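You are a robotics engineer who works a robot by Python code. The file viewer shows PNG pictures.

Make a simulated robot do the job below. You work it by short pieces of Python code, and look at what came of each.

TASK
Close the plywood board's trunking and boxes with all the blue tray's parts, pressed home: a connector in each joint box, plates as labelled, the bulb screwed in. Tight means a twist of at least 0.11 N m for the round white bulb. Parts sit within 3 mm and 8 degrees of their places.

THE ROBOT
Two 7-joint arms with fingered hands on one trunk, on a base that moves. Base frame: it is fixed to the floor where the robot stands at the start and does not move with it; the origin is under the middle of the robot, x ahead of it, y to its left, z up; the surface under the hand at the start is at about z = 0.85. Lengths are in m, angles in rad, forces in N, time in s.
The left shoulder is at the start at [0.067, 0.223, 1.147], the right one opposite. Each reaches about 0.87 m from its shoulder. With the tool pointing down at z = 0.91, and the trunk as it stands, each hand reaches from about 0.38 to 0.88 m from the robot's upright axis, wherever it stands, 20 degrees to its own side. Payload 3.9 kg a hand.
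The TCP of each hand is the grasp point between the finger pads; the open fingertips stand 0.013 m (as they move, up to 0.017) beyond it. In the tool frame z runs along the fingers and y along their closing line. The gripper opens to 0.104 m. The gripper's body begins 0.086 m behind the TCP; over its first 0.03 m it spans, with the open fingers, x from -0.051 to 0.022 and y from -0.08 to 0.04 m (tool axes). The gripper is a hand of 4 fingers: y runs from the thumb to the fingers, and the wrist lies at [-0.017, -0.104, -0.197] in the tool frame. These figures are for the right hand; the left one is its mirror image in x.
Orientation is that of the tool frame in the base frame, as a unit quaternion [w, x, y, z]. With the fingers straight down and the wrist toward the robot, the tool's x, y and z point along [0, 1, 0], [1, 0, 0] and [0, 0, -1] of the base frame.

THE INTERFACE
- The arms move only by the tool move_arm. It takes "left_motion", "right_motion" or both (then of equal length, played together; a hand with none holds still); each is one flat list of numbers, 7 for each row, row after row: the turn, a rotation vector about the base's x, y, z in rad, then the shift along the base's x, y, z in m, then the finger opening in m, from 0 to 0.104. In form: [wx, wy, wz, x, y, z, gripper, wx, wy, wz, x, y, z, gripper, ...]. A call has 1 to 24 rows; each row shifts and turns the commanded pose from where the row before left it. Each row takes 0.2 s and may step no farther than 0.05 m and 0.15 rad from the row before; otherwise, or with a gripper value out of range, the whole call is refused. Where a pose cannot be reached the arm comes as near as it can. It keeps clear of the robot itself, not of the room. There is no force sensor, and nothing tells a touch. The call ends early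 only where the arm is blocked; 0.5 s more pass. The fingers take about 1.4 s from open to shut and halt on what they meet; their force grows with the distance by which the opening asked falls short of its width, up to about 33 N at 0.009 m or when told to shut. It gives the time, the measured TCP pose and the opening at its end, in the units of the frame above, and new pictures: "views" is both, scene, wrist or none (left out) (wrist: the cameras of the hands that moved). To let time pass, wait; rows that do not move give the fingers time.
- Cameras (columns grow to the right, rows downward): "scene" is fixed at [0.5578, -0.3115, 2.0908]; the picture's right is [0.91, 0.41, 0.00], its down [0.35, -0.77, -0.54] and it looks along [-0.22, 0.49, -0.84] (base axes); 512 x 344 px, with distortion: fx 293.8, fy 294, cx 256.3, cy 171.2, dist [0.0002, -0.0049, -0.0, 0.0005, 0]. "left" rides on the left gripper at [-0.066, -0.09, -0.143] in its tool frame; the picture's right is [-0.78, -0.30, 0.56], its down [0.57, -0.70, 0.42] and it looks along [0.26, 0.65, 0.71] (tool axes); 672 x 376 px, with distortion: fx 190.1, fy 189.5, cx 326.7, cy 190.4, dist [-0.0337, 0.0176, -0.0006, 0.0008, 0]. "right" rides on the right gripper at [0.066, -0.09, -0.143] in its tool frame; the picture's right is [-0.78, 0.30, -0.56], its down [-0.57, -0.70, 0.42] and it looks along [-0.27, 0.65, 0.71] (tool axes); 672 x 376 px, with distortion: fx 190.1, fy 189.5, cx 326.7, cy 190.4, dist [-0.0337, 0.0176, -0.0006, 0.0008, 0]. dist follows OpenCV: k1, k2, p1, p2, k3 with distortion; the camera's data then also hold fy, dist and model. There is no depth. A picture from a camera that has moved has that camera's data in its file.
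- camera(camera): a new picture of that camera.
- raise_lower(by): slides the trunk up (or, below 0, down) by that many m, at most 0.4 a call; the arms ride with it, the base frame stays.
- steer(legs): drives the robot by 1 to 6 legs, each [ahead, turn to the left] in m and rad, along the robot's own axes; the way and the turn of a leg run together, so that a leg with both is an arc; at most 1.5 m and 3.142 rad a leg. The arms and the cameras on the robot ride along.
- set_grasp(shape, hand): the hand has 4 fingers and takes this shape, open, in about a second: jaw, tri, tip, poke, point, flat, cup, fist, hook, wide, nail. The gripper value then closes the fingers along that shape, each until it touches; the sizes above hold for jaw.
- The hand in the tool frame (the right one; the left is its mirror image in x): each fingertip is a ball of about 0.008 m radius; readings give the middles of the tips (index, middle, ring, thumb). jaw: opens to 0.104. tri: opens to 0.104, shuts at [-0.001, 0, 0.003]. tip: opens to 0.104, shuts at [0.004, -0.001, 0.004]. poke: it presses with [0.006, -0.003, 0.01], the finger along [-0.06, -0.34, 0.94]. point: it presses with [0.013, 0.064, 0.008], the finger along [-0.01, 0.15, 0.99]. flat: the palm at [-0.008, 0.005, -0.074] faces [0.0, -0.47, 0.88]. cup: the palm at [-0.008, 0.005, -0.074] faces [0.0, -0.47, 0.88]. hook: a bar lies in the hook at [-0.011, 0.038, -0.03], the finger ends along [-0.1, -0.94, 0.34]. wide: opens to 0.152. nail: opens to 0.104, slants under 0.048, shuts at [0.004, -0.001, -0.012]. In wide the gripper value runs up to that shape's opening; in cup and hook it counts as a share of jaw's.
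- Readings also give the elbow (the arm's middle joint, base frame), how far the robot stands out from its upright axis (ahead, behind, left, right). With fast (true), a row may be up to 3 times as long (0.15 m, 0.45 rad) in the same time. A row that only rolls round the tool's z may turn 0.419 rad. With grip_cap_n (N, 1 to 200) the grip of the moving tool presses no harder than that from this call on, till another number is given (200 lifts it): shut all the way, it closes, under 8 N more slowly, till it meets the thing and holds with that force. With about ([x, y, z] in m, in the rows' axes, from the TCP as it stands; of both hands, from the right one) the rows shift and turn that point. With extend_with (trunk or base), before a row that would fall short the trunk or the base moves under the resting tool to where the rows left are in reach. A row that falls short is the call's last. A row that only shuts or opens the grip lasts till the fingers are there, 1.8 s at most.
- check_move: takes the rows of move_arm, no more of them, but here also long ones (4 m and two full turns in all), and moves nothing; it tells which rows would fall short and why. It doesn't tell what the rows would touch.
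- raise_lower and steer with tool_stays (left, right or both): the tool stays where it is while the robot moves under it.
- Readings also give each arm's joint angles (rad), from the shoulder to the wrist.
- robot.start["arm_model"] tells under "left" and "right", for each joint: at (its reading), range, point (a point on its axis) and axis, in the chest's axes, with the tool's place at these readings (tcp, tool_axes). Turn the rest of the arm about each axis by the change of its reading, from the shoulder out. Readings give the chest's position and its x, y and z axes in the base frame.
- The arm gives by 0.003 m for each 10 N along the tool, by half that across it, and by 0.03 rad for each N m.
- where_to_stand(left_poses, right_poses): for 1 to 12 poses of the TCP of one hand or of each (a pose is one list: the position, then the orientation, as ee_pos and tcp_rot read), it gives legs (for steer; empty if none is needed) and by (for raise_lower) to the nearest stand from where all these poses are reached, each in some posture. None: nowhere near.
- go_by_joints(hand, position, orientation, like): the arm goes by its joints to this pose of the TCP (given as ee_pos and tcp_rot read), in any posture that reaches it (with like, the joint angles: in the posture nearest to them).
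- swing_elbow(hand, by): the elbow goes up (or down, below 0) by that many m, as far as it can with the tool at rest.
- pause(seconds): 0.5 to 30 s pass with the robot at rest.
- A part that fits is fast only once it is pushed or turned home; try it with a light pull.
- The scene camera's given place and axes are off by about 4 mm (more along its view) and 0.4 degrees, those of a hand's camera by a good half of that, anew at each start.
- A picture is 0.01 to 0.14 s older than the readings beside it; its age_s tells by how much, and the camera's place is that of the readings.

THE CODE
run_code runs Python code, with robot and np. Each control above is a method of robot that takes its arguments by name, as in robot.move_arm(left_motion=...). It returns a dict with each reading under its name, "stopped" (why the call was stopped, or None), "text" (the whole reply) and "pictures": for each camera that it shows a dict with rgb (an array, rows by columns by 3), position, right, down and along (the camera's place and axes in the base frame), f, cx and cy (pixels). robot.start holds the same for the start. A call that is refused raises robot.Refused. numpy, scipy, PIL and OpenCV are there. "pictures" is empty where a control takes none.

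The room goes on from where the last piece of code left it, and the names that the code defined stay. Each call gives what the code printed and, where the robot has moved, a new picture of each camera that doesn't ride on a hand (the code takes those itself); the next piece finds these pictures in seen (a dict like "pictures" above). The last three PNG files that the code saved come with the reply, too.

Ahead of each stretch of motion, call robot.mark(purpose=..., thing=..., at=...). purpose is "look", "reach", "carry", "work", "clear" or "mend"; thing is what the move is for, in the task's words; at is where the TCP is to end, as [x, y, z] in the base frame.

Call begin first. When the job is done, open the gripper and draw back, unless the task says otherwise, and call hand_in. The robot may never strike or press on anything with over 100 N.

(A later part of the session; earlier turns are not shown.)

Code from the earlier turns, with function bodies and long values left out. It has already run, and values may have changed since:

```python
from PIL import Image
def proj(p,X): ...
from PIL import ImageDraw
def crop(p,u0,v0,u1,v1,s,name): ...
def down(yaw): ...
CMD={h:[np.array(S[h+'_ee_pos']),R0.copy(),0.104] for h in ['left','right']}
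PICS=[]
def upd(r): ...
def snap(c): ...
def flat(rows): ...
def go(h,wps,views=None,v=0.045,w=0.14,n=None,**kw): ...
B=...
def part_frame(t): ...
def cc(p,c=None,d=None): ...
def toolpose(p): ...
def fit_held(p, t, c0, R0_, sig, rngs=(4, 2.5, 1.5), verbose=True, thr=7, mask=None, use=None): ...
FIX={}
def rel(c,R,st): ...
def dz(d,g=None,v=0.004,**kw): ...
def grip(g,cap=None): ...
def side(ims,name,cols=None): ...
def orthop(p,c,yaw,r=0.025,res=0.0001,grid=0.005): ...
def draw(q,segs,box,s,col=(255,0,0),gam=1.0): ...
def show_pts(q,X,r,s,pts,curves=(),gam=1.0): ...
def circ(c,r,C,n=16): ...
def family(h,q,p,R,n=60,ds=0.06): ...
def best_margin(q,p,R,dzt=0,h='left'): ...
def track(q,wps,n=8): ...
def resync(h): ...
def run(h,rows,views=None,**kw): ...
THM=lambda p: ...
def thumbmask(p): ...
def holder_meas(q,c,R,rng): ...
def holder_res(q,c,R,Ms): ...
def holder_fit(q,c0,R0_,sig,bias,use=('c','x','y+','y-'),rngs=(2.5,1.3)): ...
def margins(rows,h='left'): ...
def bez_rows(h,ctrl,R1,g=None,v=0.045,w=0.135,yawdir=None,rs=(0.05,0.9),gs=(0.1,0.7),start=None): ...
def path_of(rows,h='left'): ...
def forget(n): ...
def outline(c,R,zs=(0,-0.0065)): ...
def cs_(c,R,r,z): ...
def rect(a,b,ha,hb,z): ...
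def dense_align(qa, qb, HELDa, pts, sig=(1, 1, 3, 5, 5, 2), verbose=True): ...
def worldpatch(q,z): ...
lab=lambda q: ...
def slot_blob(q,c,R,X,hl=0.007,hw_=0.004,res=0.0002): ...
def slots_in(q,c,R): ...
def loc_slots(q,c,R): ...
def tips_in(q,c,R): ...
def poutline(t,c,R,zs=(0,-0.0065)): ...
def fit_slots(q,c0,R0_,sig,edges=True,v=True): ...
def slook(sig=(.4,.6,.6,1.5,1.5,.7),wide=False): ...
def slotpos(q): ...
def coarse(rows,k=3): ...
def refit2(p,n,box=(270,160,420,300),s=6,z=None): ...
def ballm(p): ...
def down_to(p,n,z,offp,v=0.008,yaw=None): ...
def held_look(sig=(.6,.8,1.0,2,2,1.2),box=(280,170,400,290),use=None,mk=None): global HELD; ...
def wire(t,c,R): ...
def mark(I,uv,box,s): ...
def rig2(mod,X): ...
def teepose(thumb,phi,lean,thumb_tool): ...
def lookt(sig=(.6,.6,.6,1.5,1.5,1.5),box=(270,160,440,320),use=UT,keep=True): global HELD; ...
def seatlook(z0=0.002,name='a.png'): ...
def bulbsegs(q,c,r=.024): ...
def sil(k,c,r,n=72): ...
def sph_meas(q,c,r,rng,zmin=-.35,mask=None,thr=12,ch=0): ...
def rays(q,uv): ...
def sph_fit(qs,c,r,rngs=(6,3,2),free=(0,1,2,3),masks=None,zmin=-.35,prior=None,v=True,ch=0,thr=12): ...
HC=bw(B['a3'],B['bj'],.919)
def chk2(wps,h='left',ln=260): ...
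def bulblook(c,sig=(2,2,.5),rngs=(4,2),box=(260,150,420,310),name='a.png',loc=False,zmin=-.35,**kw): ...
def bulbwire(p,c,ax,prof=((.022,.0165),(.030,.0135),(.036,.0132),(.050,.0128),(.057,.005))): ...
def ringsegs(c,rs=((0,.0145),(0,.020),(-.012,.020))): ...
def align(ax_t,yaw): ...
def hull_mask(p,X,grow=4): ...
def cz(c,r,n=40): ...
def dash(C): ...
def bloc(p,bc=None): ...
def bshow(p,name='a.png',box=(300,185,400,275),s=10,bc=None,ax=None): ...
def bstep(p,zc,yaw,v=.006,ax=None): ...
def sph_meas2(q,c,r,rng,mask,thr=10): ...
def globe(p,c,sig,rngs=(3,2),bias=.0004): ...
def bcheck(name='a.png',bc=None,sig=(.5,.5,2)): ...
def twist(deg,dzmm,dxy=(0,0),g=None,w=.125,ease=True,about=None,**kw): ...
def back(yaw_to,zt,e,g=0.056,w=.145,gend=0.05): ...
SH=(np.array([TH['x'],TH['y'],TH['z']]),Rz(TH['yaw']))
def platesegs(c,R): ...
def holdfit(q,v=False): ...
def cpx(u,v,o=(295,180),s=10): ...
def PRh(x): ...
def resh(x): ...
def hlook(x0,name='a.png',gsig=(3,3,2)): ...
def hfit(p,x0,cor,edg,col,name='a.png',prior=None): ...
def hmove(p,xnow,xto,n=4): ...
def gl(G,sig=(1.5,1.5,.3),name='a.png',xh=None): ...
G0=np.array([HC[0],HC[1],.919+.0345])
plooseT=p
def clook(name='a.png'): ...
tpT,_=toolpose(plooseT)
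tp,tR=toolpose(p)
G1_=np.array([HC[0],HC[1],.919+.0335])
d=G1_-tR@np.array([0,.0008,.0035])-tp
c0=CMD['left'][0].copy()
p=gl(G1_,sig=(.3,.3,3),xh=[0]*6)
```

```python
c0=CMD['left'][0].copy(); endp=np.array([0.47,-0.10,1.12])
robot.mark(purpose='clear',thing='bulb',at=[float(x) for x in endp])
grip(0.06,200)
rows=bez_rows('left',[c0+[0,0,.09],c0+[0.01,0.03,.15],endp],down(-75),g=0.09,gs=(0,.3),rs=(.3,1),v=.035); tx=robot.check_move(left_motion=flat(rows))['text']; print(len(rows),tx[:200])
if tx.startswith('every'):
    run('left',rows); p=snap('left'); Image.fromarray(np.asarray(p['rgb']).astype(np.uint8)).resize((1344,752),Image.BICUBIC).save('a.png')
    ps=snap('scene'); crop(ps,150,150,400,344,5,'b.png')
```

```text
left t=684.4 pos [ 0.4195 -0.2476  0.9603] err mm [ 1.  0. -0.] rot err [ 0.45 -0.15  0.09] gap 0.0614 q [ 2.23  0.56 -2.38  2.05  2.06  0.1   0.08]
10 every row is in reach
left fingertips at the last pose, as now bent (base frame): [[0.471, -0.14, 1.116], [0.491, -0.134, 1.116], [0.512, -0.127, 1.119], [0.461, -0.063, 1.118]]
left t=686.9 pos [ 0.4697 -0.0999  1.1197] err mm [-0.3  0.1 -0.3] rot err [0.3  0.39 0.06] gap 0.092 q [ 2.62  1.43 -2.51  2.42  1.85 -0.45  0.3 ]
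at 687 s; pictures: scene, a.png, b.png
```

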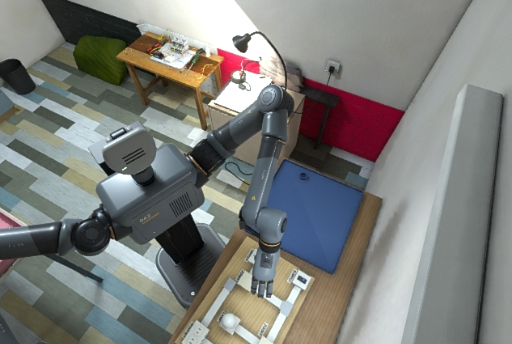

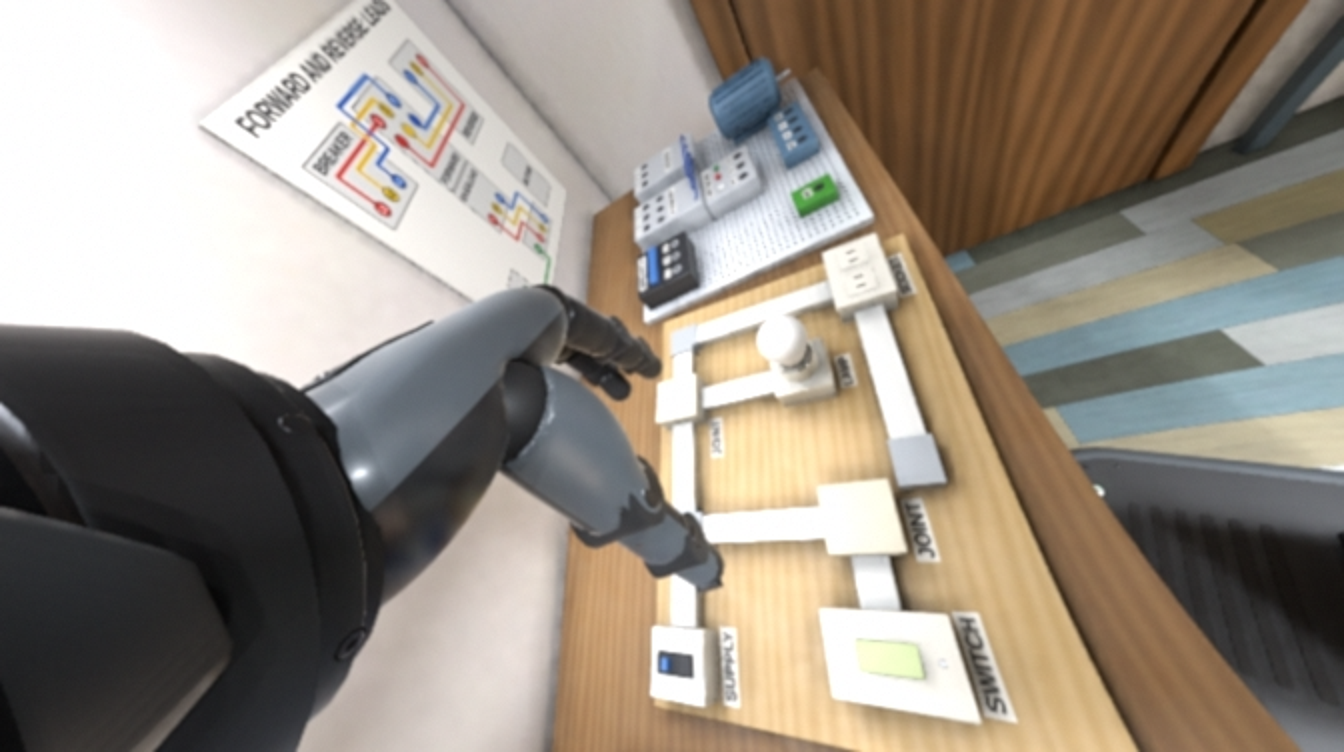

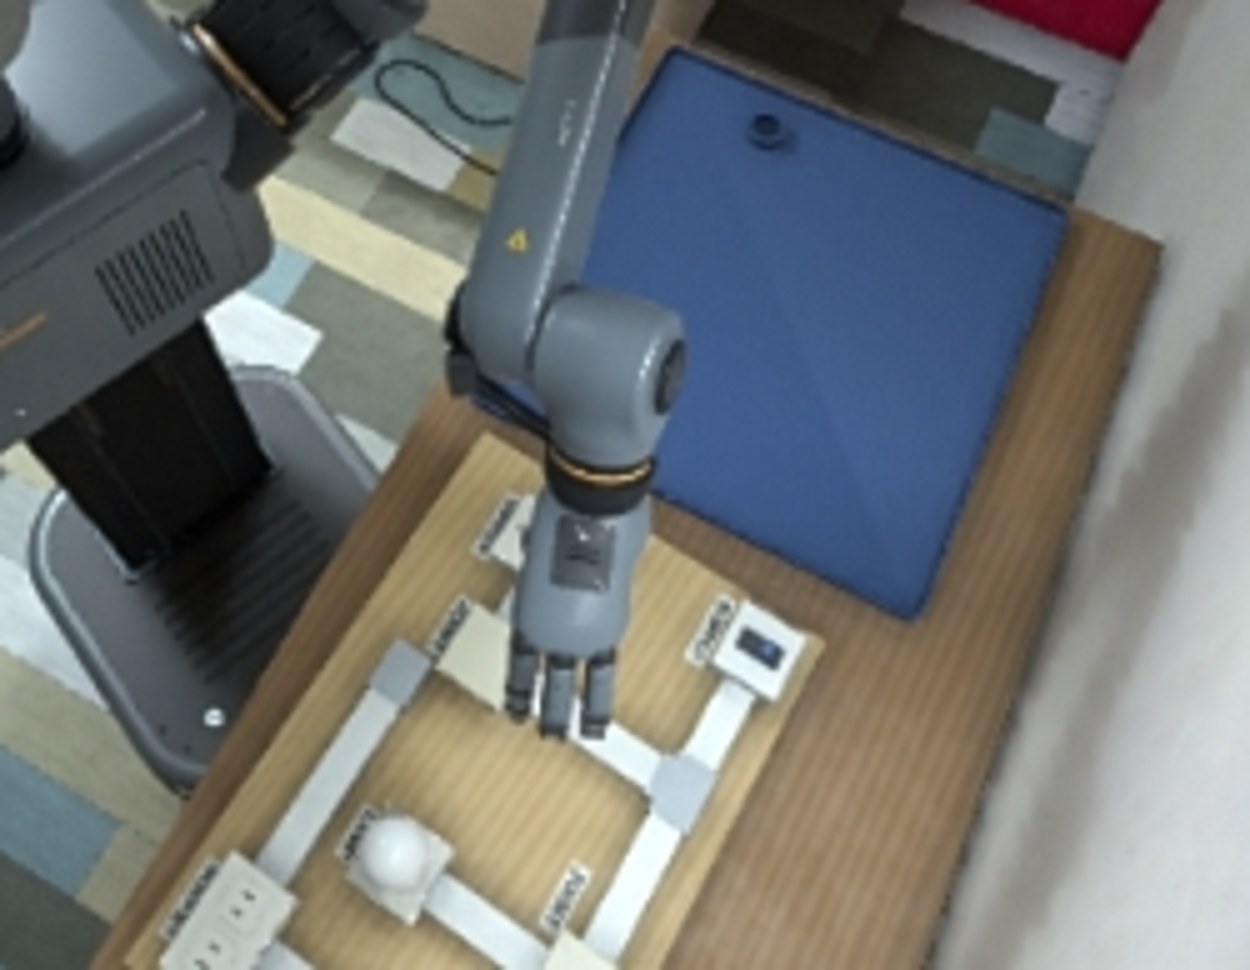

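```python
pf=p; _=bloc(pf,G1_)
recent=[q for q in PICS[330:] if q['cam']=='left' and 'meas' in q]
print(len(recent))
import warnings; warnings.filterwarnings('ignore')
out={}
for n,t in FIX.items():
    try: c,R=part_frame(t)
    except Exception as e: print(n,e); continue
    res=[]
    for q in recent[::2]:
        k=cc(q); uv=proj(k,c[None])[0]
        if not(30<uv[0]<640 and 25<uv[1]<350): continue
        m=q['mask']>0
        if m[int(uv[1]),int(uv[0])]: continue
        try:
            c2,R2=fit_held(q,t,c,R,(.2,.2,3,.2,.2,.2),rngs=(2,1.2),mask=m,thr=5,verbose=False)
            if len(q['hmeas'])>15: res.append(((c2[2]-c[2])*1e3,np.degrees(np.arctan2(q['tR'][1,1],q['tR'][0,1]))))
        except Exception as e: pass
    res=np.array(res)
    if len(res):
        by={}
        for z,y in res: by.setdefault(int(round(y/50)*50),[]).append(z)
        print(n,len(res),'median dz %.2f'%np.median(res[:,0]),{k_:round(float(np.median(v)),1) for k_,v in sorted(by.items())})
    else: print(n,'not seen')
```

```text
tool [ 0.4706 -0.1005  1.119 ] vs cmd [ 0.6 -0.5 -1. ] [0.32 0.35 0.38] n 909 d [ 0.    0.01 -0.09  0.73 -0.27  1.83] gap 0.092 [[-12.0, 52.6, 5.0], [10.6, 52.9, 3.4], [-0.1, -54.2, 2.7]]
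59
lidC 9 median dz -0.41 {-50: -0.9, 150: -0.4}
lidG 17 median dz -0.50 {-100: 0.2, -50: -1.5, 0: 3.4, 150: -1.0}
lidE 17 median dz -1.22 {-150: 0.3, -50: -0.8, 0: -1.3, 150: -1.4}
lidB 14 median dz 0.30 {-100: -0.2, -50: -0.4, 150: 0.7}
lidH 22 median dz -0.84 {-150: -0.7, -100: -1.1, -50: -3.9, 0: 1.2}
lidD 15 median dz -0.14 {-50: 1.6, 0: -0.6, 150: -0.1}
lidA not seen
lidF 9 median dz -0.32 {-100: -0.4, -50: -3.8, 0: -0.3}
cov1 17 median dz 0.09 {-150: -1.1, -50: -2.1, 0: 0.3, 150: 0.1}
switch 15 median dz 0.45 {-50: -0.4, 0: 0.4, 150: 0.7}
cov2 18 median dz 0.41 {-100: 0.3, -50: -0.2, 0: 0.5}
end 28 median dz -0.37 {-150: -0.1, -100: 1.2, -50: -3.0, 0: -0.5, 150: -0.5}
holder not seen
sock 20 median dz 0.09 {-100: 0.3, -50: -0.7, 0: -0.6}
elb 7 median dz 1.28 {-50: -1.5, 0: 1.7}
tee 2 median dz 0.28 {-50: 0.1, 150: 0.4}
at 687 s; pictures: none, as the robot has not moved
```

```python
def bestpics(n,N=3,minid=0):
    c,R=part_frame(FIX[n]); L_=[]
    for q in PICS[minid:]:
        if q['cam']!='left' or 'meas' not in q: continue
        k=cc(q); uv=proj(k,c[None])[0]
        if not(30<uv[0]<640 and 25<uv[1]<350): continue
        L_.append((np.linalg.norm(k['position']-c),q['id'],bool(q['mask'][int(uv[1]),int(uv[0])]) if 'mask' in q else None))
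    return sorted(L_)
print([(round(a,2),b,c) for a,b,c in bestpics('elb',minid=295)[:25]])
c,R=part_frame(FIX['elb']); ims=[]
for i in [x[1] for x in bestpics('elb',minid=295) if x[1]<312][:3]+[345,353,pf['id']]:
    q=PICS[i]; k=cc(q); uv=proj(k,c[None])[0]; hh=int(190*.05/np.linalg.norm(k['position']-c)*1.1); box=(int(uv[0]-hh),int(uv[1]-hh),int(uv[0]+hh),int(uv[1]+hh))
    I=draw(q,wire(FIX['elb'],c,R)[0::3],box,8).resize((440,440),Image.LANCZOS); ImageDraw.Draw(I).text((4,4),str(i),fill=(255,0,0)); ims.append(I)
side(ims,'a.png',3)
```

```text
[(np.float64(0.19), 305, True), (np.float64(0.19), 306, True), (np.float64(0.19), 304, True), (np.float64(0.19), 307, True), (np.float64(0.2), 303, True), (np.float64(0.2), 302, True), (np.float64(0.21), 301, True), (np.float64(0.29), 327, False), (np.float64(0.31), 323, False), (np.float64(0.31), 322, False), (np.float64(0.32), 321, False), (np.float64(0.32), 353, False), (np.float64(0.32), 320, False), (np.float64(0.32), 345, False), (np.float64(0.32), 349, False), (np.float64(0.32), 341, False), (np.float64(0.32), 319, False), (np.float64(0.33), 335, False), (np.float64(0.33), 334, False), (np.float64(0.34), 333, False), (np.float64(0.34), 385, True), (np.float64(0.34), 387, True), (np.float64(0.34), 384, True), (np.float64(0.34), 386, True), (np.float64(0.34), 383, True)]
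at 687 s; pictures: a.png
```

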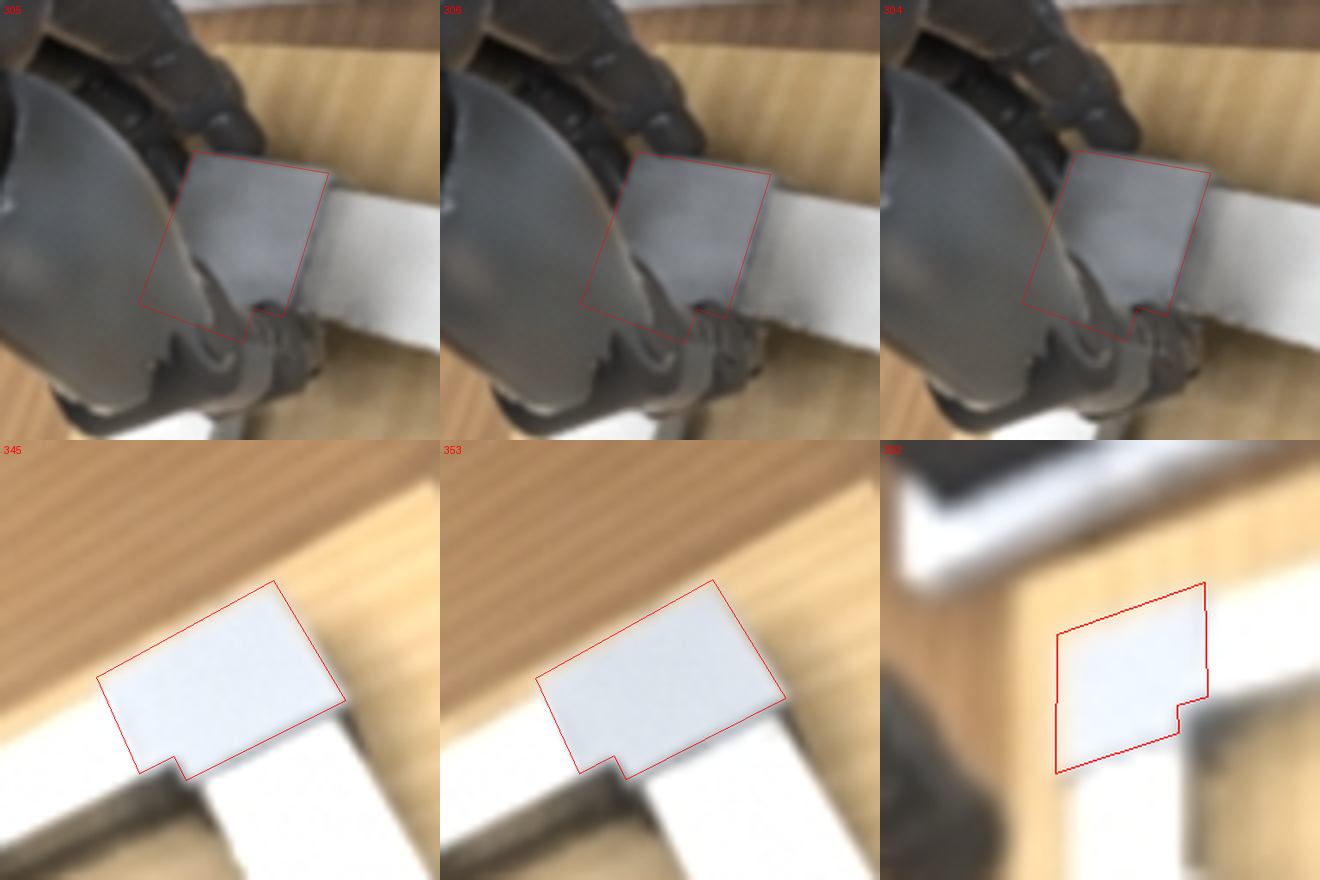

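Request:
hand_in()

```text
Handed in.
```

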